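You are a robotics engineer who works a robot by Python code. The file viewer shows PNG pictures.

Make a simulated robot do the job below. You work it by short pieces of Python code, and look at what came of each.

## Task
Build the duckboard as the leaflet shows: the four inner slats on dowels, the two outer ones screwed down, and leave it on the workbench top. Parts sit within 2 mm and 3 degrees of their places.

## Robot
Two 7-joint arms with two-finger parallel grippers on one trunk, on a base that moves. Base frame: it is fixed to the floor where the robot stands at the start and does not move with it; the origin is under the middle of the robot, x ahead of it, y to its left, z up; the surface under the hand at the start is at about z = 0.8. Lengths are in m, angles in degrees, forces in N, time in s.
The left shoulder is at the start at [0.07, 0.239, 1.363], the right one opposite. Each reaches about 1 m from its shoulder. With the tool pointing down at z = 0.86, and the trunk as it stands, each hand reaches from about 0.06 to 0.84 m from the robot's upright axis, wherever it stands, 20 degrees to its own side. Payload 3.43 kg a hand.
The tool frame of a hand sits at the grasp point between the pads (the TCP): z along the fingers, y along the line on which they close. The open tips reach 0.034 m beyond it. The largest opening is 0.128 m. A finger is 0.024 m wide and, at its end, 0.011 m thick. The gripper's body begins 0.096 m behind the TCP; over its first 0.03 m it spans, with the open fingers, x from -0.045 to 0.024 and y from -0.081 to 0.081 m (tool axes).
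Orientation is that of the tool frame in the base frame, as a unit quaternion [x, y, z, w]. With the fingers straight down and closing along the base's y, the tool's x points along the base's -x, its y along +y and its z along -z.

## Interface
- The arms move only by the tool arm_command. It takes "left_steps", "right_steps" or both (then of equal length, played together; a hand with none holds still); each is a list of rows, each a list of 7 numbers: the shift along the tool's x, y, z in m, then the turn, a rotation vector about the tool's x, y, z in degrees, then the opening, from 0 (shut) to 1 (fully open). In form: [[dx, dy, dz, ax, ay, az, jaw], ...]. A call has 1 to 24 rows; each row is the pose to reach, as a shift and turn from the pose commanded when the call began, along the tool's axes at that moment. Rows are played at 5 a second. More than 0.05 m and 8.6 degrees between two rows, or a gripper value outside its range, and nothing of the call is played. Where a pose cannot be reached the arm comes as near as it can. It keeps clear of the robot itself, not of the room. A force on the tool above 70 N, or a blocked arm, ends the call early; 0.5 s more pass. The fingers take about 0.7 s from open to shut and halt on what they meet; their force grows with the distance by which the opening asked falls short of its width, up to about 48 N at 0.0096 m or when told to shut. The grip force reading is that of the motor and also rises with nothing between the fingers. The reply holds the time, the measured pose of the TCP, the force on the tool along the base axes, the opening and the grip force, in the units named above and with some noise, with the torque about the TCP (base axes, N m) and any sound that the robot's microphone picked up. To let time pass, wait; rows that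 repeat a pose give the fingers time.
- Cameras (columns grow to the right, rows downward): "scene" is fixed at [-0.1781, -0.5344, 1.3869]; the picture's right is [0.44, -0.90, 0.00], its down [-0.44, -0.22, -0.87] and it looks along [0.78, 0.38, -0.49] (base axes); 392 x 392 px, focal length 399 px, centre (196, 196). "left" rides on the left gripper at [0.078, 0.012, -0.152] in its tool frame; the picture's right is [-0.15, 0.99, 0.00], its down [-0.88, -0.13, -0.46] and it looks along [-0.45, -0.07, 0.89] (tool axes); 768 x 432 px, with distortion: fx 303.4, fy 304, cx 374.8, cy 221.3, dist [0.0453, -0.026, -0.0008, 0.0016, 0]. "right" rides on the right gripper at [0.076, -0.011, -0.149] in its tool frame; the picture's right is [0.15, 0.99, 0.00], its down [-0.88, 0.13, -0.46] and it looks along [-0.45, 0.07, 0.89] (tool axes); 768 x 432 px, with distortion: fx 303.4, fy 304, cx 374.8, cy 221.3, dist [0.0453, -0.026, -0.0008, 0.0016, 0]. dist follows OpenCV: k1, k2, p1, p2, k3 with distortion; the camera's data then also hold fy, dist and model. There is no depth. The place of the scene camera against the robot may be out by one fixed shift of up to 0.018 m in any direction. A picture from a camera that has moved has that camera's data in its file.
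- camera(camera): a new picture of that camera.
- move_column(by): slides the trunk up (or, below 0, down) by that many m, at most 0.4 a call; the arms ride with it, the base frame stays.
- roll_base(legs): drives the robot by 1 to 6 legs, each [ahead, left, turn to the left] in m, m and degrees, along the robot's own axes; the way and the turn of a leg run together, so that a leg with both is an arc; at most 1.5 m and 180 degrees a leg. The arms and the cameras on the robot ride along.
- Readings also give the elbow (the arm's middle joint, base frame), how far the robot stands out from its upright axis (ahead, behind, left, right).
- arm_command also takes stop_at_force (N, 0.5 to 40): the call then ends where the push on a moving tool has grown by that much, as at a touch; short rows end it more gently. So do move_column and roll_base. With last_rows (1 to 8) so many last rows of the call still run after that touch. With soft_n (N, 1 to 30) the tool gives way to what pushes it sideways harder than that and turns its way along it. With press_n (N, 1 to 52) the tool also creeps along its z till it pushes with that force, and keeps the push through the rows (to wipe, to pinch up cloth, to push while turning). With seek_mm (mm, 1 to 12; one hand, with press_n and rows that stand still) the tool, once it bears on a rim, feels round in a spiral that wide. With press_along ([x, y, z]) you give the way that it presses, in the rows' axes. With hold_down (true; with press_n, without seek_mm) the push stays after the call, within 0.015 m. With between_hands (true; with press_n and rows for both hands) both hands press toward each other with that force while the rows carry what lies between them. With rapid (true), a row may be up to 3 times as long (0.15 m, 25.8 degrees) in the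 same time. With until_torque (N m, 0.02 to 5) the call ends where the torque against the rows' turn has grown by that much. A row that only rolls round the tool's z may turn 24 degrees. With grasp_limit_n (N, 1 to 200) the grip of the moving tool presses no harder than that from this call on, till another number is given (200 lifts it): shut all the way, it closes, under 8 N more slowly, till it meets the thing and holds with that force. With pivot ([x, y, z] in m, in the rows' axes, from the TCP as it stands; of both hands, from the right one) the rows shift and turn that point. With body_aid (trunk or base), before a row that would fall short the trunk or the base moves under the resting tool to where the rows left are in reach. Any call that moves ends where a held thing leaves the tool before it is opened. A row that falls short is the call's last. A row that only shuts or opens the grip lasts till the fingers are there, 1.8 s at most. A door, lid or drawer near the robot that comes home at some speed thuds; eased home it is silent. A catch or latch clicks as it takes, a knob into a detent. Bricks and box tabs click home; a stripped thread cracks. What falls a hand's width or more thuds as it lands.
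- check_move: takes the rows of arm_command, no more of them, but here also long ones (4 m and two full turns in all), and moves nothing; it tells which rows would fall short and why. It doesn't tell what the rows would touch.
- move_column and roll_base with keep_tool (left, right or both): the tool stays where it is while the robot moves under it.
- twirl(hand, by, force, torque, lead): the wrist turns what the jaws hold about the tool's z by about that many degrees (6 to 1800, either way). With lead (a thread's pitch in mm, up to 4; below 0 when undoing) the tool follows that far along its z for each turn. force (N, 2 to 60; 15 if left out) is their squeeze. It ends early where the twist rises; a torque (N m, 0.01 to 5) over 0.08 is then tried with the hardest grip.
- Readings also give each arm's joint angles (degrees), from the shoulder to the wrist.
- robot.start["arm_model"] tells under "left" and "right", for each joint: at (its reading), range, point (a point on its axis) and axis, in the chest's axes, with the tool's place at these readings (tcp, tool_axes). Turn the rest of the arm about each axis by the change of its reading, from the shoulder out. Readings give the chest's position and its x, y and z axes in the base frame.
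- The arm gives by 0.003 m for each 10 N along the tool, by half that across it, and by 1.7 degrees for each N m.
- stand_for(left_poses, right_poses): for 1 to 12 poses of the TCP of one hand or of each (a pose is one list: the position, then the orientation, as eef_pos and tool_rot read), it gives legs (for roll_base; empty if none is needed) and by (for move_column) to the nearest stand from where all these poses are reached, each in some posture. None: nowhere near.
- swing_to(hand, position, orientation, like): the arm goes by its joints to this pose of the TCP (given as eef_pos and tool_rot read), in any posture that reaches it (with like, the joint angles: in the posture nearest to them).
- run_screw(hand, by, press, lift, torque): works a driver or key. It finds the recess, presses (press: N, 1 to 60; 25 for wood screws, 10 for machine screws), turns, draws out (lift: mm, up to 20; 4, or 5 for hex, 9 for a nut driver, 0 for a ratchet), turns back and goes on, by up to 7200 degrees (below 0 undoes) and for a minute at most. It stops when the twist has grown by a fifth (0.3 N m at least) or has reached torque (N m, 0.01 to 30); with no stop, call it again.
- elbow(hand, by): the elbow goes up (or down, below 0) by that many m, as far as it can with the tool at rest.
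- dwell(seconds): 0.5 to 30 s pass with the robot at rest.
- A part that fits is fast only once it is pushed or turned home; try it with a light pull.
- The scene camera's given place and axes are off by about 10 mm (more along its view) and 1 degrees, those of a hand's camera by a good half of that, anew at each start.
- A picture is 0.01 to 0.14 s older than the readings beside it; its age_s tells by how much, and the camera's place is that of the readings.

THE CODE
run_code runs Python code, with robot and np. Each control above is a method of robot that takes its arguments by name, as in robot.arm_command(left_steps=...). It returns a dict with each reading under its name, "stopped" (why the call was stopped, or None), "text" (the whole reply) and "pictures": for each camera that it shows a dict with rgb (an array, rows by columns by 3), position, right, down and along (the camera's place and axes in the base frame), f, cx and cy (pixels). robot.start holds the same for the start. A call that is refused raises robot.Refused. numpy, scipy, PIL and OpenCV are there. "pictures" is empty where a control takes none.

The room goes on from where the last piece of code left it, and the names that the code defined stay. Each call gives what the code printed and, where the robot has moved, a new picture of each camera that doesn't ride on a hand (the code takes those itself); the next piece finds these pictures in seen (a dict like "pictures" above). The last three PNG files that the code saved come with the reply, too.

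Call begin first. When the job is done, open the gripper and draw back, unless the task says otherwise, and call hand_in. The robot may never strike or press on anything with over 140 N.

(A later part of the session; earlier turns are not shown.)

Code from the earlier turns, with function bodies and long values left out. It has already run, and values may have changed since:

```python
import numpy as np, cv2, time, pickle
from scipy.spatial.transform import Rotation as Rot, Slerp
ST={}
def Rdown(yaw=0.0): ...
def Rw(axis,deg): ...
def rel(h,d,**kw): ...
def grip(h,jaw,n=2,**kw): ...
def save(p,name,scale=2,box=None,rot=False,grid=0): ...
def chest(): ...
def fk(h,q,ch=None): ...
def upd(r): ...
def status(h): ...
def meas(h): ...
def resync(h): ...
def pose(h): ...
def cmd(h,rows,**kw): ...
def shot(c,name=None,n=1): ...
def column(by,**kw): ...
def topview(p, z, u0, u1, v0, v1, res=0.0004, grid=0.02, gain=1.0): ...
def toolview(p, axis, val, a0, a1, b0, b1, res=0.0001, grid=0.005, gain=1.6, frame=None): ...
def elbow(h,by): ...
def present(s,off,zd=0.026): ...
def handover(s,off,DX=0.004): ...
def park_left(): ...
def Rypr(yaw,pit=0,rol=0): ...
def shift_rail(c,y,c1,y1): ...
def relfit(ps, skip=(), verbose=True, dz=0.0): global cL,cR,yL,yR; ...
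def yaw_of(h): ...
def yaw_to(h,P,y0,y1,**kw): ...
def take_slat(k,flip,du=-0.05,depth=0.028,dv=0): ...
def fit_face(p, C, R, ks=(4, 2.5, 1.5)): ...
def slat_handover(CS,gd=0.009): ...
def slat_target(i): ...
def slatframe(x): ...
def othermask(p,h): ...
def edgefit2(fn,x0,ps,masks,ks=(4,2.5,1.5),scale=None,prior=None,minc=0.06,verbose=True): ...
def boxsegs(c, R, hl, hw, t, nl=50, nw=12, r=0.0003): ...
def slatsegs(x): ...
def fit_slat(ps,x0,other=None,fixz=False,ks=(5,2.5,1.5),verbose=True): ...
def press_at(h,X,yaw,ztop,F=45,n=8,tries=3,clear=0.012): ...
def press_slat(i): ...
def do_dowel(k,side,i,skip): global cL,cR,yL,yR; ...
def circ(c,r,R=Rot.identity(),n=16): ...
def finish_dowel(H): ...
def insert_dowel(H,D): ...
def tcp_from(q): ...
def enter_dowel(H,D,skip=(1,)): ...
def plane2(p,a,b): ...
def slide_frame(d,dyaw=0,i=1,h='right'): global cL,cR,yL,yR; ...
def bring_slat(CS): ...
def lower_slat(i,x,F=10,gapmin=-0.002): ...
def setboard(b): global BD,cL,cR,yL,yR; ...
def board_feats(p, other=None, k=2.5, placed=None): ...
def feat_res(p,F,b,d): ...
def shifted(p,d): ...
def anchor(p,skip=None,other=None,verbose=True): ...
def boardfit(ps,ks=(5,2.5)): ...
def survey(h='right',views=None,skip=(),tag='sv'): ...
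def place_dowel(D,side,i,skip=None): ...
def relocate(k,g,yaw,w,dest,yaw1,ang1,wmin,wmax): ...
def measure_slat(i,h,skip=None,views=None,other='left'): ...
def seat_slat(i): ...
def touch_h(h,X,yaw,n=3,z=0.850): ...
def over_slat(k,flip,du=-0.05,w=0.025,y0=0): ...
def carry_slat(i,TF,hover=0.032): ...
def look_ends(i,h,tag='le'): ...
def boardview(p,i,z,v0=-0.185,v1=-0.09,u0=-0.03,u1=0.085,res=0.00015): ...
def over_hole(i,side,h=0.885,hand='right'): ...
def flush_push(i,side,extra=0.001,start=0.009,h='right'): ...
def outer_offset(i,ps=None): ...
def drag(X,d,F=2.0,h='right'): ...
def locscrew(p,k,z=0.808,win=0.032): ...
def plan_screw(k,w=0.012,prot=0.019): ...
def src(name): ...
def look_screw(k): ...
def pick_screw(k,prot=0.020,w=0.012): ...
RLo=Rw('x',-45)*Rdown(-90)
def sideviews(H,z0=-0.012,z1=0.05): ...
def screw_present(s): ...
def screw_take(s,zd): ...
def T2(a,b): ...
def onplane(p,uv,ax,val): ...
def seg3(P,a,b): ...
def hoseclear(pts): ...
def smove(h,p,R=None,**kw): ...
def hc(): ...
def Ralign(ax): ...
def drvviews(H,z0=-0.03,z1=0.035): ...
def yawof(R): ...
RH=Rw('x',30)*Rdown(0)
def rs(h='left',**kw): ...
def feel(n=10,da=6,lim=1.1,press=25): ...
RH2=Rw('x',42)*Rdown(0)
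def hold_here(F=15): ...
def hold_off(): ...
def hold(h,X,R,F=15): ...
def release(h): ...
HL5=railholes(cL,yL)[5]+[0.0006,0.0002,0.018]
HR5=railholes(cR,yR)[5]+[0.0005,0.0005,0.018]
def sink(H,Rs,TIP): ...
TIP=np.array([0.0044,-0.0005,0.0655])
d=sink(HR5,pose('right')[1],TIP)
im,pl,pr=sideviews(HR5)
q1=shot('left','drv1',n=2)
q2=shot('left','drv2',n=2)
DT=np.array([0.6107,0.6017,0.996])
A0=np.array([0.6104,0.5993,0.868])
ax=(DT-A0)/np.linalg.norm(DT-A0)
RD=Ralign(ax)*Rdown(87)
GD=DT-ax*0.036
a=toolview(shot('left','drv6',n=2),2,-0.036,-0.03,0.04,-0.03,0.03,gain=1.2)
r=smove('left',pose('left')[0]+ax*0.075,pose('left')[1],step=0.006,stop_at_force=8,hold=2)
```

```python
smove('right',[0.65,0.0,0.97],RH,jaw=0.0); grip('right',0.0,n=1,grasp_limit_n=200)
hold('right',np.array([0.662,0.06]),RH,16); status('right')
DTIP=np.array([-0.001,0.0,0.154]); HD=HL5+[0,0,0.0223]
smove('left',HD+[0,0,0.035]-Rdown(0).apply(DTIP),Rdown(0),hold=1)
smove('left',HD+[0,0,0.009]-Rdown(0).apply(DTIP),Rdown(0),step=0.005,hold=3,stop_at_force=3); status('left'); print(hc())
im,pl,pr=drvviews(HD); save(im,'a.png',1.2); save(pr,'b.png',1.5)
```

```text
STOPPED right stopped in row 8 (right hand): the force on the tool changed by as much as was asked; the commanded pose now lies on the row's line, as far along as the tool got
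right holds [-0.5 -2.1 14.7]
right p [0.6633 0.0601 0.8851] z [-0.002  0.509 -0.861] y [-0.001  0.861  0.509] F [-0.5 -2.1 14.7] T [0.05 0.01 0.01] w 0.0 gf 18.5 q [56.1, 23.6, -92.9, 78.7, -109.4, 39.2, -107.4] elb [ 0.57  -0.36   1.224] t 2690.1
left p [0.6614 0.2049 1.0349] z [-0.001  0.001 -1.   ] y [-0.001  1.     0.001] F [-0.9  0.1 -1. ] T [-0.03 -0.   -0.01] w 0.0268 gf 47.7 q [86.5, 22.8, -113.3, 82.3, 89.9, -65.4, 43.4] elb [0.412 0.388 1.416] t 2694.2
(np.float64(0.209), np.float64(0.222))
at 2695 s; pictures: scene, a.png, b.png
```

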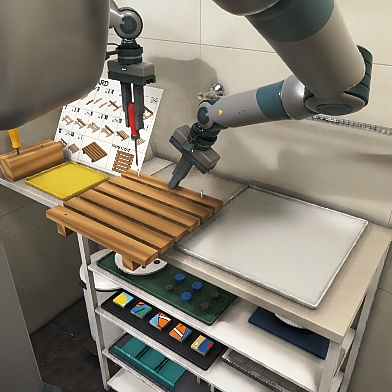

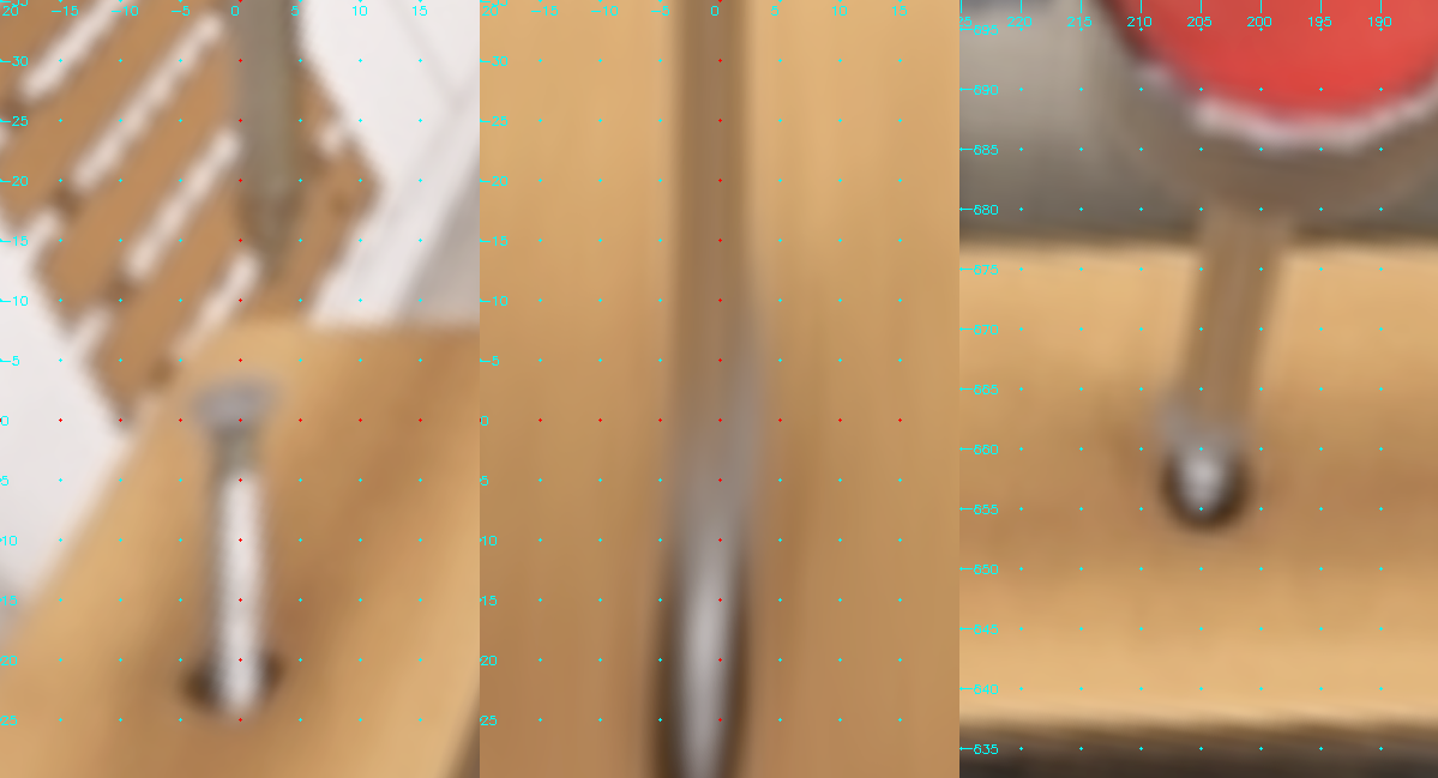

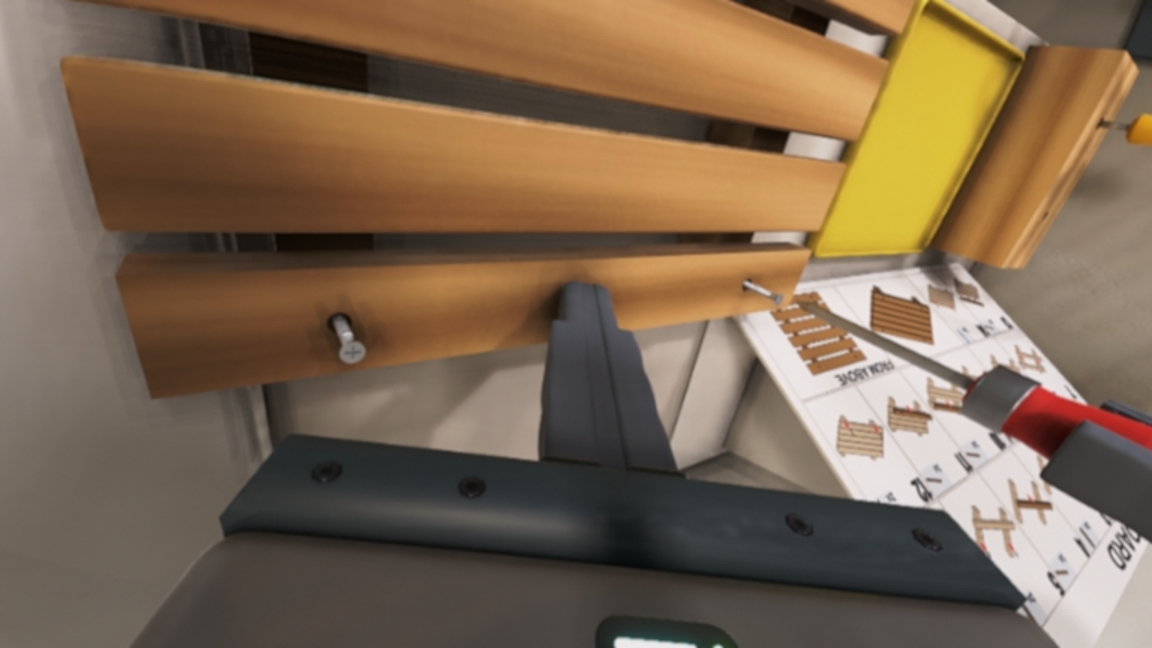

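```python
DTIP=np.array([0.0012,-0.0003,0.154])
rel('left',[0.0027,0.0006,-0.0035],step=0.003,hold=3,stop_at_force=3)
im,pl,pr=drvviews(HD); save(im,'a.png',1.1); status('left')
```

```text
left p [0.6641 0.2056 1.0314] z [-0.002  0.002 -1.   ] y [-0.002  1.     0.002] F [-0.2  0.5 -0.6] T [-0.01 -0.01  0.01] w 0.0268 gf 47.9 q [86.1, 22.5, -113.2, 81.5, 89.9, -65.3, 43.0] elb [0.416 0.386 1.412] t 2697.4
at 2697 s; pictures: scene, a.png
```

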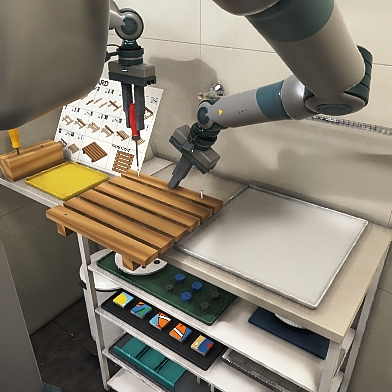

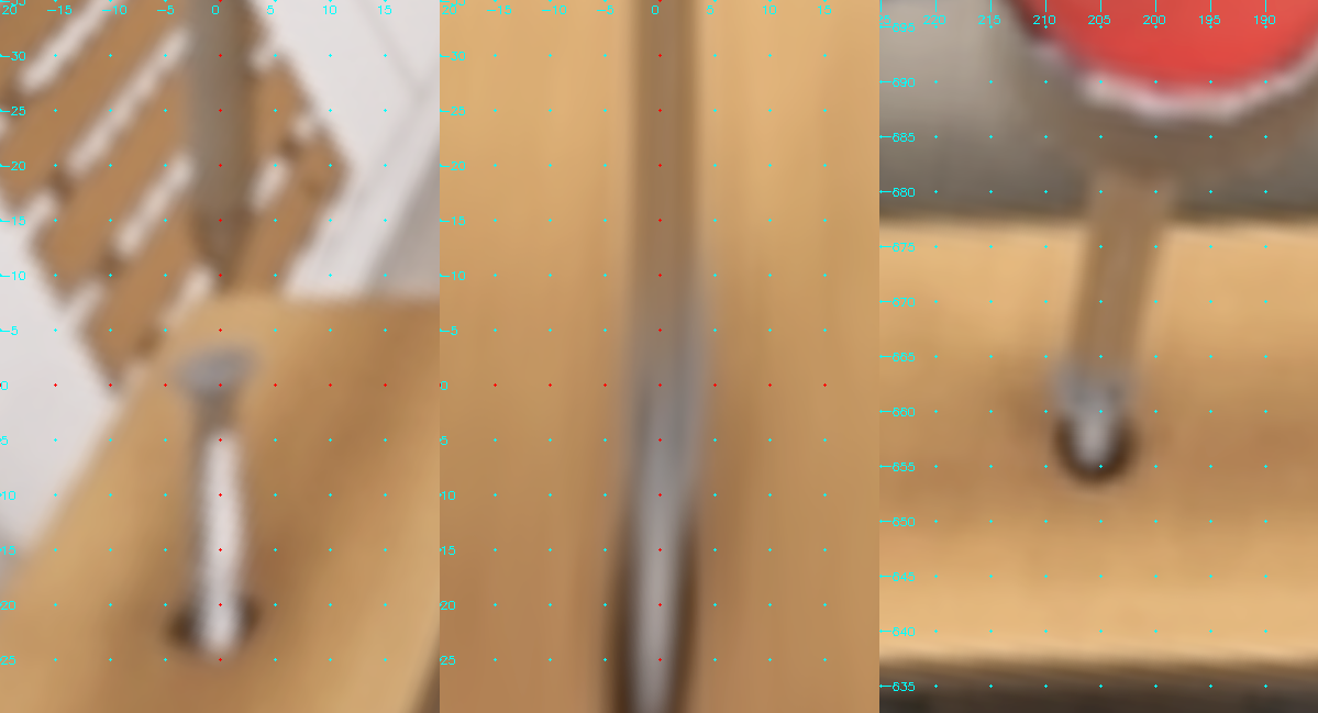

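```python
code='''
def rs2(**kw):
    r=robot.run_screw(hand='left',**kw); upd(r); resync('left')
    for l in r['text'].split('\\n'):
        if not l.startswith(('left_','right_','chest','stands','base','clock','trunk','robot x','stops so','turned')): print('  ',l)
    print('turned',r.get('turned'),'stop',r['stopped'],'z',meas('left')[0].round(4),'w',ST['left_width'],'F',np.round(ST['left_wrist_force'],1),'elb',ST['left_elbow'].round(2),hc(),'Rhold',np.round(ST['right_wrist_force'],1),'t',ST['clock'])
    return r
def drive(n,tot=0,by=1100,press=25):
    for i in range(n):
        r=rs2(by=by,press=press,lift=0); tot+=r.get('turned',0) or 0
        if r['stopped']: break
        if ST['left_elbow'][2]<1.33: elbow('left',1.40-ST['left_elbow'][2]); resync('left')
    print('total',tot); return tot
'''
open('lib44.py','a').write(code); exec(code)
rel('left',[0.0004,0,0],hold=1)
tot=drive(2)
im,pl,pr=drvviews(HD); save(im,'a.png',1.0)
```

```text
turned 1021.0 stop None z [0.6617 0.205  1.0167] w 0.0268 F [ 1.4 -0.8  4.3] elb [0.37 0.38 1.27] (np.float64(0.129), np.float64(0.231)) Rhold [-0.7  0.7 15.4] t 2758.0
elbow None [0.4064 0.3923 1.3786]
turned 1098.0 stop None z [0.6607 0.2043 1.0115] w 0.0268 F [ 1.9 -0.3  5.5] elb [0.37 0.38 1.26] (np.float64(0.124), np.float64(0.231)) Rhold [-1.2 -0.5 14.4] t 2809.9
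elbow None [0.4119 0.3844 1.3965]
total 2119.0
at 2813 s; pictures: scene, a.png
```

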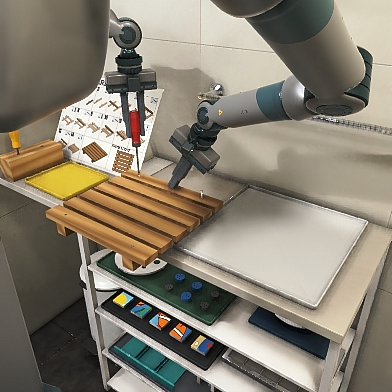

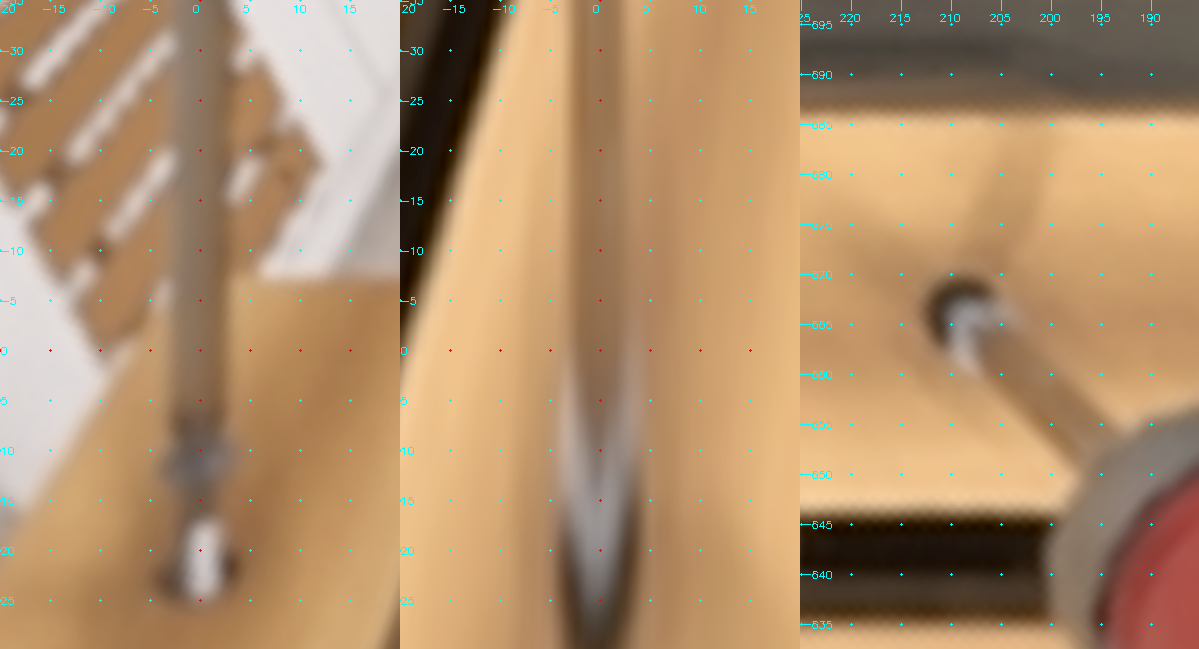

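```python
tot=drive(2,tot,by=1000)
im,pl,pr=drvviews(HD); save(im,'b.png',1.0)
if tot<4300:
    tot=drive(1,tot,by=900)
im,pl,pr=drvviews(HL5,z0=-0.015,z1=0.03)
a=toolview(pl,2,-0.036,-0.02,0.025,-0.0225,0.0225,gain=1.2)
n=min(len(a),len(im)); save(np.hstack([im[:n],a[:n]]),'a.png',1)
```

```text
turned 997.0 stop None z [0.661  0.2048 1.0073] w 0.0267 F [0.1 0.7 5.1] elb [0.34 0.22 1.13] (np.float64(0.25), np.float64(0.39)) Rhold [ 0.4  2.2 13.4] t 2863.0
elbow None [0.4221 0.3776 1.3971]
turned 997.0 stop None z [0.6613 0.2046 1.0019] w 0.0267 F [ 1.  -0.5  5.5] elb [0.33 0.25 1.13] (np.float64(0.228), np.float64(0.364)) Rhold [-1.4 -0.1 14.7] t 2909.8
elbow None [0.418  0.3785 1.4014]
total 4113.0
   stopped: the twist has grown
turned 502.0 stop the twist has grown z [0.6613 0.2034 0.998 ] w 0.0268 F [-0.5 -1.2  1.6] elb [0.37 0.37 1.25] (np.float64(0.126), np.float64(0.241)) Rhold [-2.2 -2.2 16.8] t 2933.2
total 4615.0
at 2934 s; pictures: scene, b.png, a.png
```

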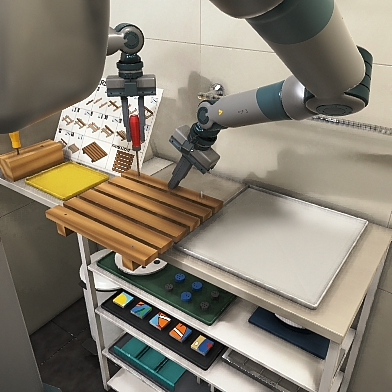

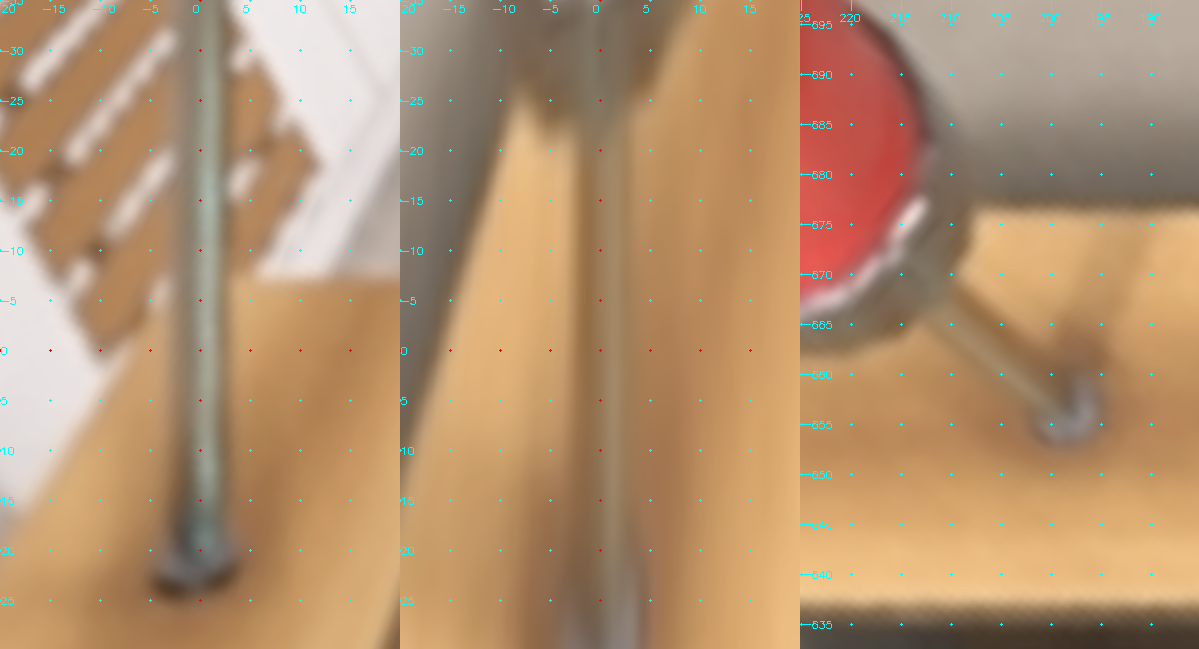

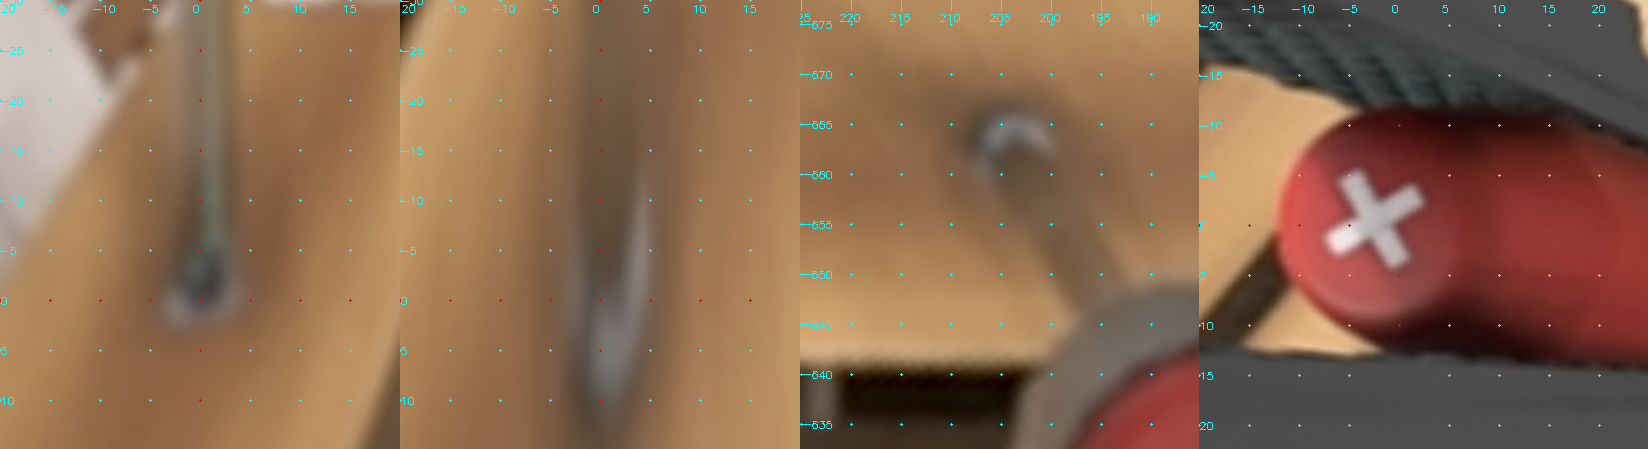

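```python
rel('left',[0,0,0.02],step=0.005,hold=1); elbow('left',0.14); resync('left')
im,pl,pr=drvviews(HL5,z0=-0.015,z1=0.04); save(im,'b.png',1.1)
release('right')
smove('right',[0.66,-0.02,0.96],RH2); smove('right',[0.672,-0.105,0.915],Rw('x',50)*Rdown(0),jaw=0.55,hold=2); status('right')
HD=HR5+[0,0,0.0223]; print(yawof(pose('left')[1]),ST['left_joint angles'])
y=yawof(pose('left')[1]); j7=ST['left_joint angles'][6]
smove('left',[0.655,0.19,1.06],Rdown(y/2 if abs(j7-y-45)<60 else y)); 
smove('left',HD+[0,0.03,0.04]-Rdown(0).apply(DTIP),Rdown(0),hold=1)
smove('left',HD+[0,0,0.035]-Rdown(0).apply(DTIP),Rdown(0),hold=1)
smove('left',HD+[0,0,0.009]-Rdown(0).apply(DTIP),Rdown(0),step=0.005,hold=3,stop_at_force=3); status('left'); print(hc())
im,pl,pr=drvviews(HD); save(im,'a.png',1.2)
```

```text
elbow None [0.4073 0.3918 1.3912]
right p [ 0.6718 -0.1046  0.9146] z [-0.001  0.766 -0.642] y [-0.001  0.642  0.766] F [ 0.5  0.4 -0.3] T [ 0.04 -0.    0.  ] w 0.0704 gf 0.0 q [42.5, 47.2, -78.8, 88.0, -72.2, 27.9, -155.8] elb [ 0.5   -0.536  1.224] t 2944.7
-138.232276994239 [82.9, 23.4, -109.7, 80.6, 88.6, -66.6, -97.1]
left p [ 0.6633 -0.0248  1.0351] z [-0.     0.001 -1.   ] y [0.    1.    0.001] F [-0.2 -0.3 -0.7] T [ 0.02 -0.04  0.  ] w 0.0268 gf 47.5 q [83.1, 0.8, -108.8, 78.0, 86.7, -70.1, 61.8] elb [0.483 0.237 1.391] t 2953.8
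(np.float64(0.318), np.float64(0.376))
at 2955 s; pictures: scene, b.png, a.png
```

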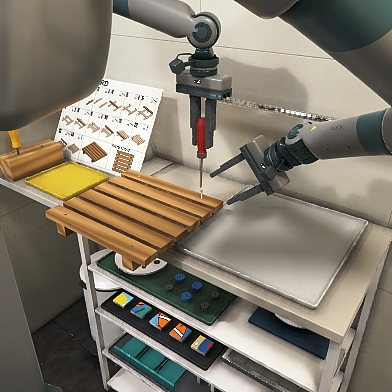

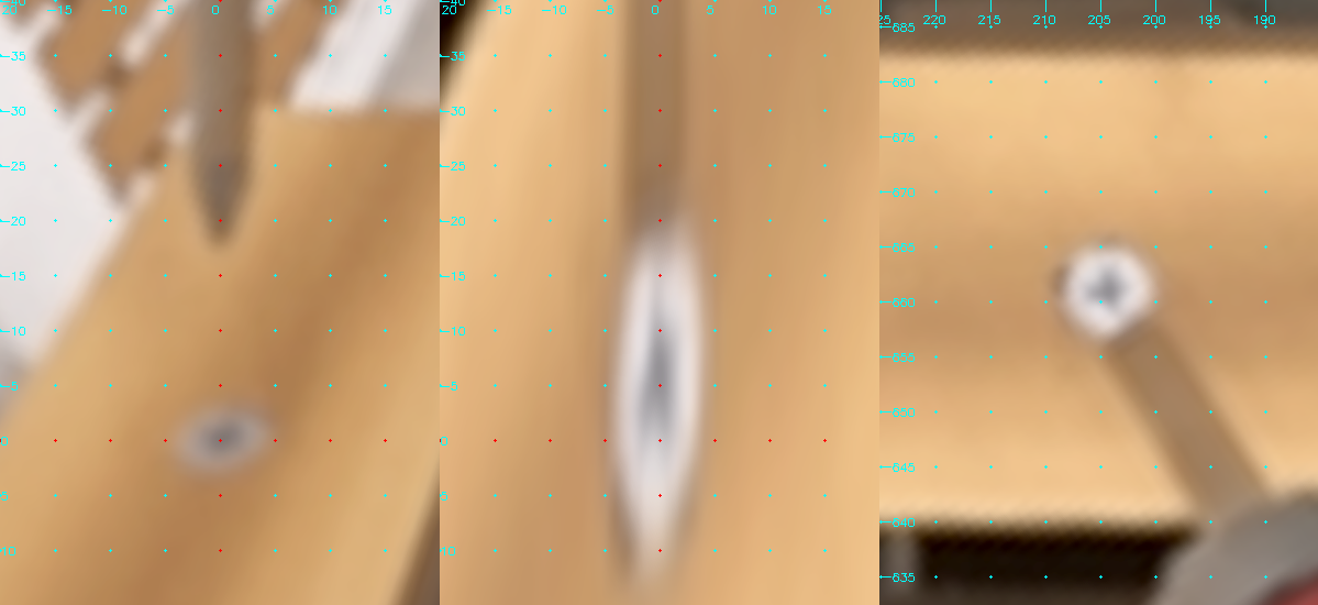

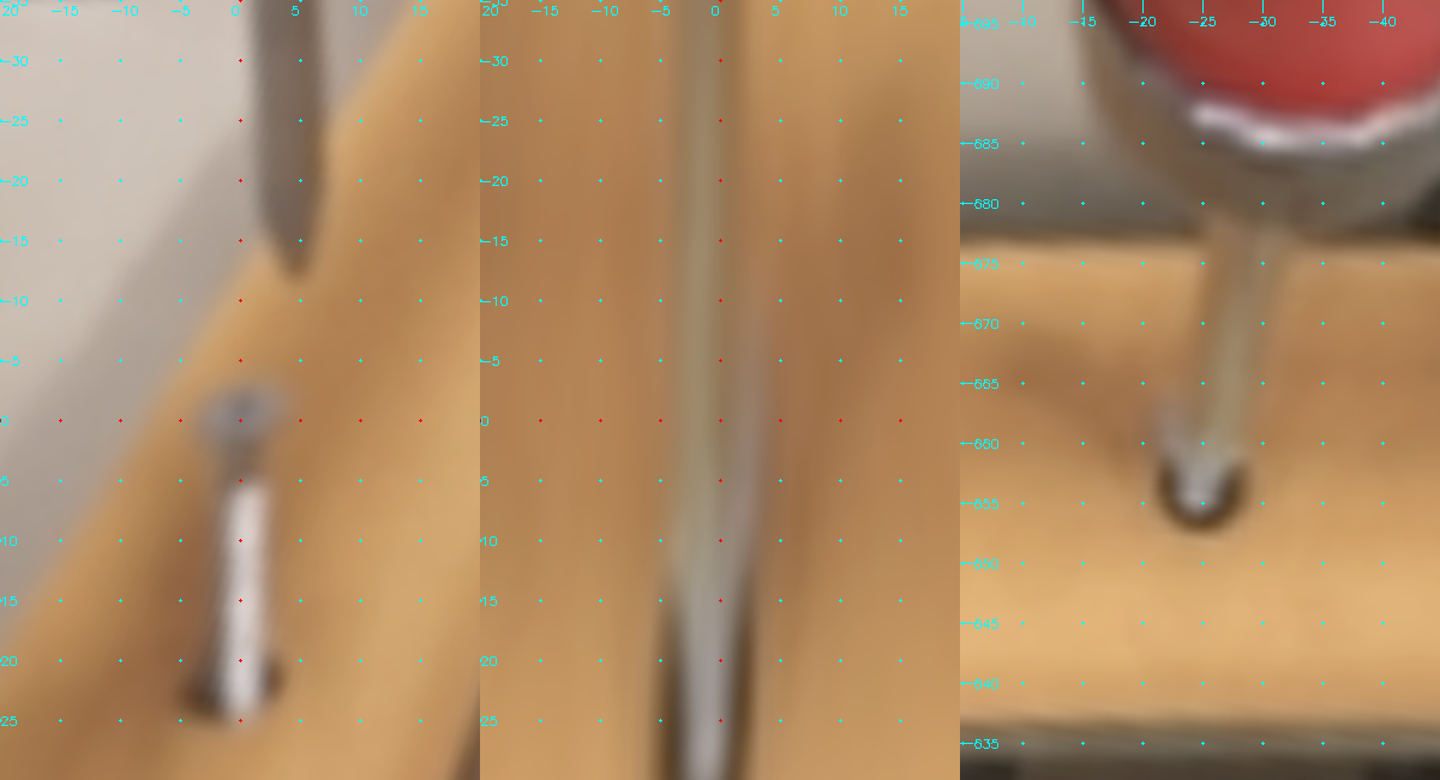

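```python
DTIP=np.array([0.0055,-0.0005,0.1525])
rel('left',[0.0046,0.001,-0.005],step=0.003,hold=3,stop_at_force=3)
im,pl,pr=drvviews(HD); save(im,'a.png',1.1)
```

```text
at 2957 s; pictures: scene, a.png
```

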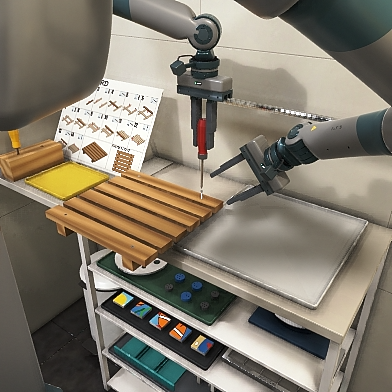

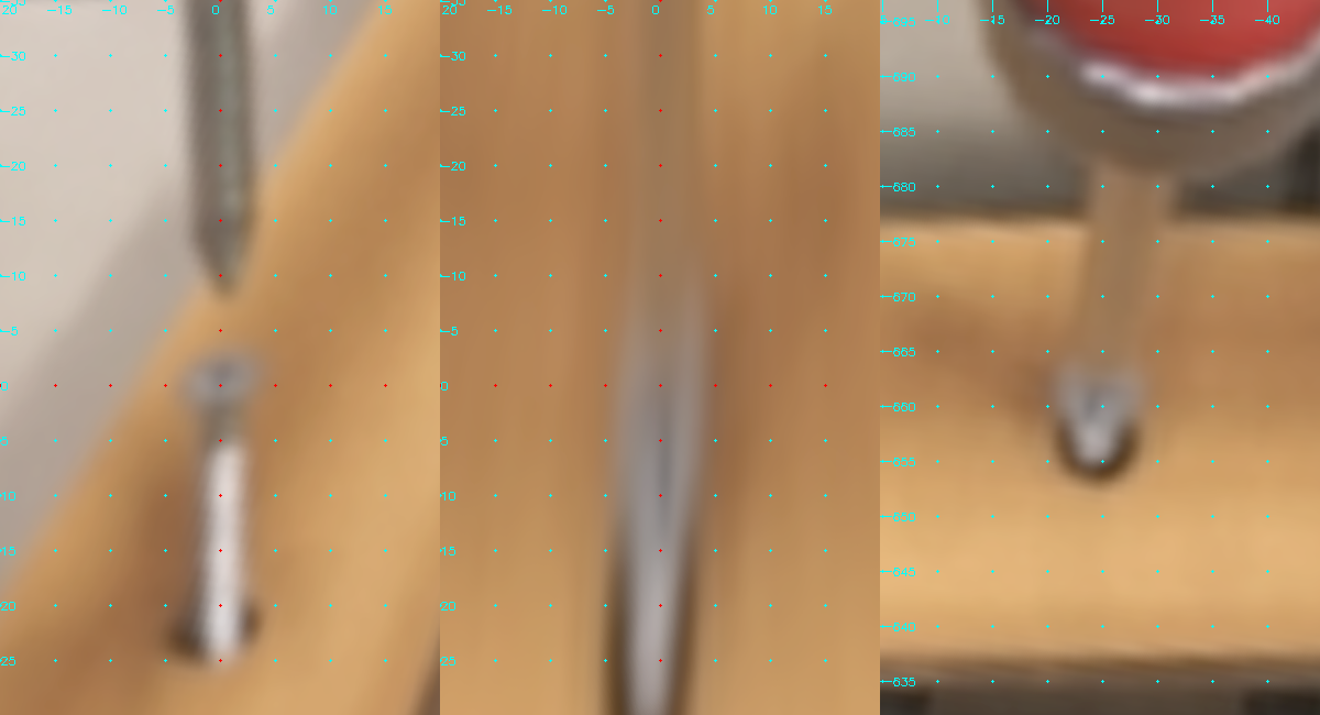

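```python
smove('right',[0.62,-0.11,0.94],RH2,jaw=0.0)
T3,_=slat_target(3)
hold('right',np.array([T3[0],-0.066]),RH2,18); status('right')
im,pl,pr=drvviews(HD); save(im,'b.png',1.0)
tot=drive(2)
im,pl,pr=drvviews(HD); save(im,'a.png',1.0)
```

```text
STOPPED right stopped in row 12 (right hand): the force on the tool changed by as much as was asked; the commanded pose now lies on the row's line, as far along as the tool got
right holds [-1.5 -4.6 18.9]
right p [ 0.5557 -0.0665  0.8824] z [ 0.003  0.675 -0.737] y [-0.001  0.737  0.675] F [-1.5 -4.6 18.9] T [ 0.15  0.06 -0.04] w 0.0001 gf 35.0 q [41.9, 45.0, -89.4, 103.8, -125.6, 25.6, -101.0] elb [ 0.497 -0.523  1.206] t 2965.4
turned 1031.0 stop None z [ 0.6614 -0.0244  1.0156] w 0.0267 F [ 1.5 -0.9  5.8] elb [0.45 0.24 1.28] (np.float64(0.261), np.float64(0.376)) Rhold [-1.6 -0.8 17.6] t 3027.3
elbow None [0.4841 0.2192 1.4007]
   the left upper arm leant on something, up to 56 N
   hardest press of base, trunk or arm so far: 54 N
   stopped: the arm was blocked; the commanded pose is now the measured one
turned 560.0 stop the arm was blocked; the commanded pose is now the measured one z [ 0.6624 -0.0227  1.0129] w 0.0267 F [-2.  -2.2  2.3] elb [0.36 0.08 1.14] (np.float64(0.385), np.float64(0.527)) Rhold [-0.3  1.  -0.4] t 3059.8
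total 1591.0
at 3061 s; hardest press of base, trunk or arm so far: 54 N; pictures: scene, b.png, a.png
```

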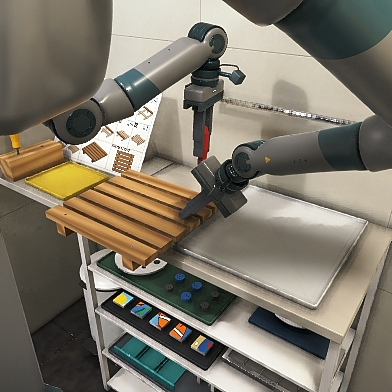

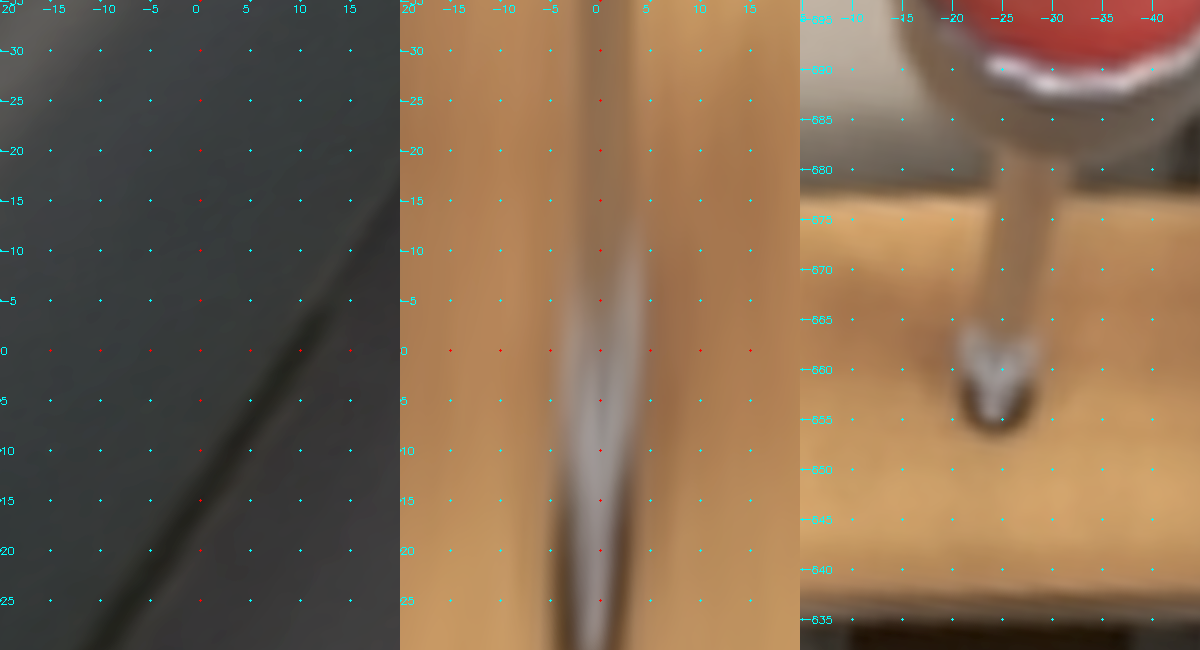

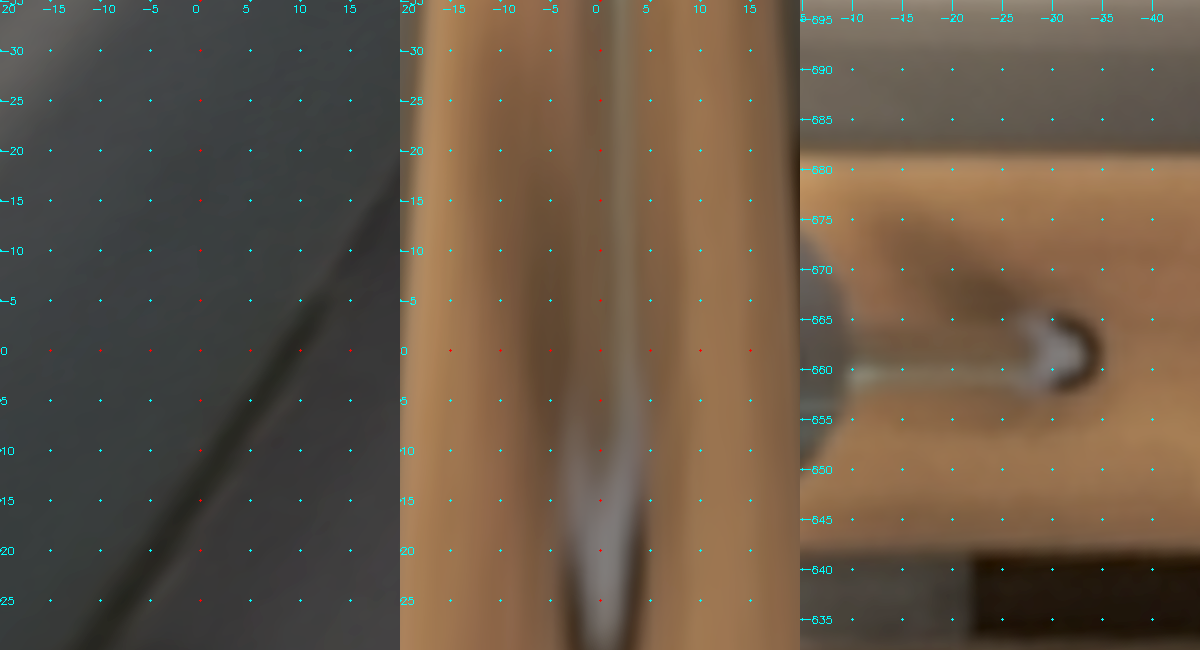

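```python
upd(robot.dwell(seconds=0.5)); status('left'); status('right'); print(chest())
q=ST['left_joint angles']; print(fk('left',q)[2].round(3))
elbow('left',0.26); resync('left'); status('left')
r=robot.dwell(seconds=0.5); upd(r); print([l for l in r['text'].split('\n') if not l.startswith(('left_','right_'))])
```

```text
left p [ 0.6624 -0.0227  1.0129] z [-0.014  0.039 -0.999] y [-0.984 -0.179  0.007] F [-0.2 -1.2 -1.6] T [-0.26  0.14  0.03] w 0.0267 gf 48.0 q [37.3, -16.2, -33.1, 75.3, 7.1, -115.9, 121.8] elb [0.363 0.083 1.144] t 3061.3
right p [ 0.5557 -0.0665  0.8824] z [ 0.003  0.675 -0.737] y [-0.001  0.737  0.675] F [ 0.3 -0.2  0.5] T [ 0.   -0.02 -0.03] w 0.0001 gf 34.8 q [41.8, 44.9, -89.3, 103.7, -125.5, 25.2, -101.3] elb [ 0.499 -0.525  1.207] t 3061.3
(array([ 0.0758, -0.1132,  1.4467]), array([[ 0.956 , -0.2933,  0.0039],
       [ 0.2933,  0.956 , -0.0009],
       [-0.0035,  0.002 ,  1.    ]]))
[[ 0.09   0.061  1.448]
 [ 0.067  0.134  1.448]
 [ 0.149  0.122  1.35 ]
 [ 0.364  0.083  1.141]
 [ 0.468  0.045  1.156]
 [ 0.661 -0.035  1.251]
 [ 0.661 -0.032  1.196]]
elbow None [0.4893 0.2142 1.4019]
left p [ 0.6629 -0.024   1.0123] z [-0.009  0.046 -0.999] y [-0.984 -0.179  0.001] F [-0.8  0.2  1.7] T [-0.07  0.02  0.01] w 0.0267 gf 47.9 q [86.1, -2.7, -117.0, 75.6, 92.1, -65.6, 162.2] elb [0.489 0.214 1.402] t 3064.0
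['clock: 3064.5', 'trunk travel left (down, up): [-0.928, 0.012]', 'robot x, y, heading: [0.0517, -0.1223, 8.3]', 'stands out: [0.659, 0.299, 0.303, 0.594]', 'chest position: [0.0587, -0.1248, 1.4447]', 'chest axes: [[0.9901, 0.14, -0.0038], [-0.14, 0.9901, 0.0016], [0.004, -0.0011, 1.0]]', 'hardest press of base, trunk or arm so far: 54 N', 'stops so far: 3']
at 3065 s; hardest press of base, trunk or arm so far: 54 N; pictures: scene
```

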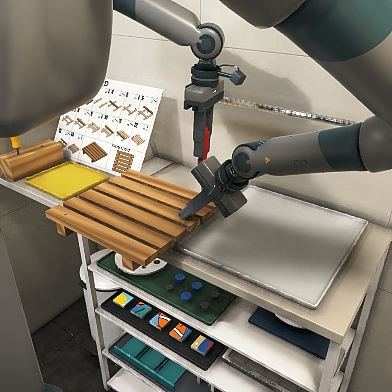

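```python
resync('right'); dn=list(map(float,pose('right')[1].inv().apply([0,0,-1])))
r=cmd('right',[[0,0,0,0,0,0,0]]*10,press_n=18,press_along=dn,hold_down=True); print(np.round(ST['right_wrist_force'],1))
code='''
DAX=np.array([0.041,-0.002,1.0]); DAX/=np.linalg.norm(DAX); DC=np.array([-0.0008,0,0])
def stroke(th,press,da=8.0,pre=0,post=1,**kw):
    n=int(np.ceil(abs(th)/da)); rows=[[0,0,0,0,0,0,0]]*pre
    for t in list(np.arange(1,n+1)/n*th)+[th]*post:
        Q=Rot.from_rotvec(np.radians(t)*DAX); rows.append(list(DC-Q.apply(DC))+list(t*DAX)+[0])
    assert len(rows)<=24
    y0=yawof(meas('left')[1])
    r=cmd('left',rows,press_n=press,press_along=[float(x) for x in DAX],**kw)
    dy=(y0-yawof(meas('left')[1])-th+180)%360-180+th
    print('%5.0f'%dy,'Tz',round(ST['left_wrist_torque'][2],2),'F',np.round(ST['left_wrist_force'],1),'p',meas('left')[0].round(4),'j',ST['left_joint angles'][1],ST['left_joint angles'][2],ST['left_joint angles'][6],'elb z',round(ST['left_elbow'][2],3),'w',ST['left_width'],'R',np.round(ST['right_wrist_force'],0))
    if ST['left_elbow'][2]<1.30: raise Exception('elbow sinking')
    return r,dy
'''
open('lib45.py','w').write(code); exec(code)
r=cmd('left',[[0,0,0,0,0,0,0]]*8,press_n=25,press_along=[float(x) for x in DAX]); status('left')
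r,dy=stroke(60,25,da=5); tot+=dy
r,dy=stroke(120,25,da=7); tot+=dy
r,dy=stroke(-120,8,pre=2)
print(tot)
```

```text
[ 0.5 -5.  17. ]
left p [ 0.6627 -0.0244  1.0122] z [-0.009  0.05  -0.999] y [-0.983 -0.182 -0.001] F [-1.2  0.1 23.5] T [-0.02  0.31 -0.03] w 0.0267 gf 48.4 q [85.6, -3.0, -116.7, 74.6, 91.8, -66.0, 161.7] elb [0.485 0.211 1.401] t 3068.6
   59 Tz 0.27 F [-1.6 -0.9 23.5] p [ 0.6623 -0.0246  1.0126] j -1.3 -115.1 105.3 elb z 1.394 w 0.0267 R [ 2. -3. 17.]
  120 Tz 0.24 F [-1.2 -3.2 24.5] p [ 0.6625 -0.0246  1.0119] j 1.5 -111.1 -18.8 elb z 1.378 w 0.0267 R [ 2. -4. 18.]
 -119 Tz -0.01 F [ 2.2 -2.3  5.4] p [ 0.6621 -0.0244  1.0118] j 1.5 -103.9 104.0 elb z 1.346 w 0.0267 R [-0. -4. 19.]
1770.4308933147306
at 3080 s; hardest press of base, trunk or arm so far: 54 N; pictures: scene
```

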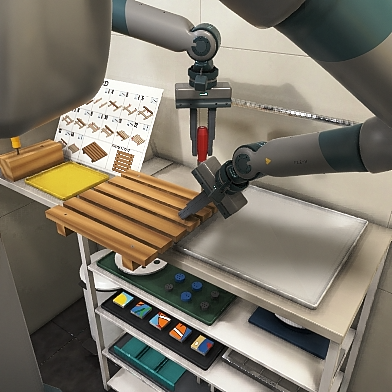

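```python
code='''
def keep_elbow():
    if ST['left_elbow'][2]<1.365: elbow('left',1.41-ST['left_elbow'][2]); resync('left')
'''
open('lib45.py','a').write(code); exec(code)
keep_elbow()
first=True
while tot<4050:
    th=min(160,ST['left_joint angles'][6]+95)
    r,dy=stroke(th,25,pre=3); tot+=dy
    if r['stopped'] or abs(ST['left_wrist_torque'][2])>0.9 or meas('left')[0][2]<0.9995: break
    r,dy=stroke(-min(160,62-ST['left_joint angles'][6]),8,pre=2,da=8.4)
    if r['stopped']: break
    keep_elbow()
print(tot)
im,pl,pr=drvviews(HR5,z0=-0.015,z1=0.03)
a=toolview(pl,2,-0.036,-0.02,0.025,-0.0225,0.0225,gain=1.2)
n=min(len(a),len(im)); save(np.hstack([im[:n,400:],a[:n]]),'a.png',1)
```

```text
elbow None [0.4874 0.2156 1.4109]
  160 Tz 0.27 F [-2.3 -2.8 24.6] p [ 0.6612 -0.0248  1.0109] j 0.5 -111.6 -60.8 elb z 1.377 w 0.0267 R [ 2. -4. 16.]
 -122 Tz -0.03 F [ 1.8 -3.3  5.3] p [ 0.6618 -0.0248  1.0106] j 2.4 -105.0 66.5 elb z 1.354 w 0.0267 R [-1. -4. 17.]
elbow None [0.4832 0.2306 1.3997]
  159 Tz 0.31 F [-2.7 -2.7 23.1] p [ 0.664  -0.0253  1.0109] j -0.4 -110.2 -99.1 elb z 1.373 w 0.0267 R [ 0. -2. 17.]
 -159 Tz -0.06 F [ 0.6 -2.1  7.8] p [ 0.6602 -0.0253  1.0099] j 2.8 -100.0 65.3 elb z 1.332 w 0.0267 R [ 1. -3. 18.]
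elbow None [0.485  0.2269 1.4041]
  159 Tz 0.38 F [-2.2 -2.2 24.5] p [ 0.6631 -0.0246  1.0094] j -0.1 -110.5 -99.1 elb z 1.373 w 0.0267 R [ 1. -2. 17.]
 -159 Tz -0.01 F [ 0.6 -2.4  5.8] p [ 0.6621 -0.0239  1.0089] j 2.7 -101.0 65.5 elb z 1.333 w 0.0267 R [ 0. -3. 19.]
elbow None [0.4837 0.2232 1.4097]
  159 Tz 0.34 F [-2.1 -0.4 24.2] p [ 0.663  -0.0253  1.0084] j -0.8 -111.4 -98.3 elb z 1.375 w 0.0267 R [ 1. -2. 18.]
 -159 Tz -0.02 F [ 0.3 -1.   6.8] p [ 0.6605 -0.0236  1.0091] j 2.8 -101.3 65.6 elb z 1.338 w 0.0267 R [-1. -2. 20.]
elbow None [0.4878 0.2259 1.4076]
  160 Tz 0.33 F [-2.2 -1.4 23.1] p [ 0.661  -0.0247  1.0083] j -0.4 -111.5 -98.3 elb z 1.379 w 0.0267 R [ 2. -5. 19.]
 -159 Tz -0.04 F [ 0.9 -1.4  6. ] p [ 0.6613 -0.0238  1.0081] j 2.8 -101.3 65.6 elb z 1.336 w 0.0267 R [-1. -3. 19.]
elbow None [0.4833 0.2222 1.4108]
  159 Tz 0.36 F [-0.9 -1.4 23.9] p [ 0.6624 -0.024   1.0062] j -0.6 -111.7 -98.2 elb z 1.376 w 0.0267 R [ 0. -4. 18.]
 -159 Tz 0.0 F [-0.1 -2.5  7.2] p [ 0.6612 -0.0244  1.0078] j 2.7 -101.7 65.6 elb z 1.335 w 0.0267 R [-2. -4. 19.]
elbow None [0.4853 0.2228 1.4086]
  159 Tz 0.4 F [-1.7 -0.6 23.2] p [ 0.6629 -0.0243  1.0063] j -0.6 -111.5 -98.9 elb z 1.374 w 0.0267 R [-0. -3. 17.]
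 -159 Tz -0.03 F [ 0.1 -2.8  6.8] p [ 0.6608 -0.0241  1.0067] j 2.8 -101.7 65.6 elb z 1.336 w 0.0267 R [-1. -2. 19.]
elbow None [0.485  0.2271 1.4091]
  159 Tz 0.42 F [-1.5 -1.3 24.3] p [ 0.6627 -0.024   1.0063] j -0.7 -111.5 -98.8 elb z 1.376 w 0.0267 R [ 1. -2. 17.]
 -159 Tz -0.01 F [ 0.1 -2.7  7.3] p [ 0.6603 -0.0238  1.0061] j 2.8 -101.6 65.4 elb z 1.334 w 0.0267 R [-1. -2. 19.]
elbow None [0.4868 0.2213 1.4094]
  159 Tz 0.42 F [-1.1 -1.5 21.9] p [ 0.6629 -0.0239  1.0048] j -0.5 -111.6 -98.2 elb z 1.373 w 0.0267 R [ 1. -2. 18.]
 -159 Tz 0.01 F [ 0.5 -2.6  7.7] p [ 0.6616 -0.0232  1.0051] j 2.7 -101.6 65.6 elb z 1.334 w 0.0267 R [-0. -2. 18.]
elbow None [0.4849 0.2254 1.4083]
  159 Tz 0.43 F [-2.4 -0.9 24.3] p [ 0.664  -0.0247  1.0043] j -0.6 -111.4 -98.6 elb z 1.37 w 0.0267 R [ 0. -2. 17.]
 -159 Tz 0.02 F [ 0.1 -3.1  7.5] p [ 0.6605 -0.0236  1.0041] j 2.8 -101.6 65.7 elb z 1.335 w 0.0267 R [ 1. -3. 18.]
elbow None [0.483  0.2246 1.4036]
  159 Tz 0.43 F [-2.3 -1.  24.2] p [ 0.6642 -0.0232  1.0032] j -0.5 -111.4 -98.9 elb z 1.373 w 0.0267 R [-0. -2. 17.]
 -159 Tz 0.01 F [ 1.  -1.6  6.5] p [ 0.6602 -0.0233  1.0031] j 2.9 -101.4 65.3 elb z 1.33 w 0.0267 R [-1. -2. 18.]
elbow None [0.4851 0.2251 1.4047]
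  159 Tz 0.43 F [-2.1 -2.  22.9] p [ 0.6625 -0.0233  1.0025] j -0.5 -111.7 -98.8 elb z 1.373 w 0.0267 R [ 1. -2. 19.]
 -159 Tz -0.02 F [ 0.2 -3.3  5.6] p [ 0.6609 -0.0239  1.0028] j 2.8 -101.4 65.4 elb z 1.333 w 0.0267 R [ 0. -2. 18.]
elbow None [0.4866 0.2262 1.4085]
  159 Tz 0.45 F [-2.4 -1.1 24. ] p [ 0.6629 -0.0234  1.0006] j -0.6 -112.0 -98.6 elb z 1.375 w 0.0267 R [ 2. -1. 18.]
 -159 Tz 0.0 F [ 1.4 -4.1  7.9] p [ 0.6611 -0.0226  1.002 ] j 2.6 -101.9 65.5 elb z 1.336 w 0.0267 R [ 1. -1. 17.]
elbow None [0.485  0.2211 1.4057]
  159 Tz 0.47 F [-0.4 -1.8 22.8] p [ 0.6628 -0.0231  1.0022] j -0.8 -111.8 -98.0 elb z 1.368 w 0.0267 R [ 1. -1. 18.]
 -159 Tz 0.03 F [ 1.3 -2.4  6.6] p [ 0.6589 -0.0237  1.0003] j 2.9 -102.0 66.4 elb z 1.33 w 0.0267 R [-0.  0. 20.]
elbow None [0.4893 0.2239 1.4029]
  159 Tz 0.51 F [-1.1 -1.7 23.7] p [ 0.6625 -0.0254  1.0002] j -0.6 -111.8 -97.6 elb z 1.37 w 0.0267 R [ 2. -1. 18.]
 -158 Tz -0.03 F [-0.8 -2.9  5.6] p [ 0.6605 -0.0228  0.9999] j 2.8 -102.1 65.4 elb z 1.332 w 0.0267 R [ 1. -1. 17.]
elbow None [0.4869 0.2253 1.4083]
4157.654721798054
at 3249 s; hardest press of base, trunk or arm so far: 54 N; pictures: scene, a.png
```

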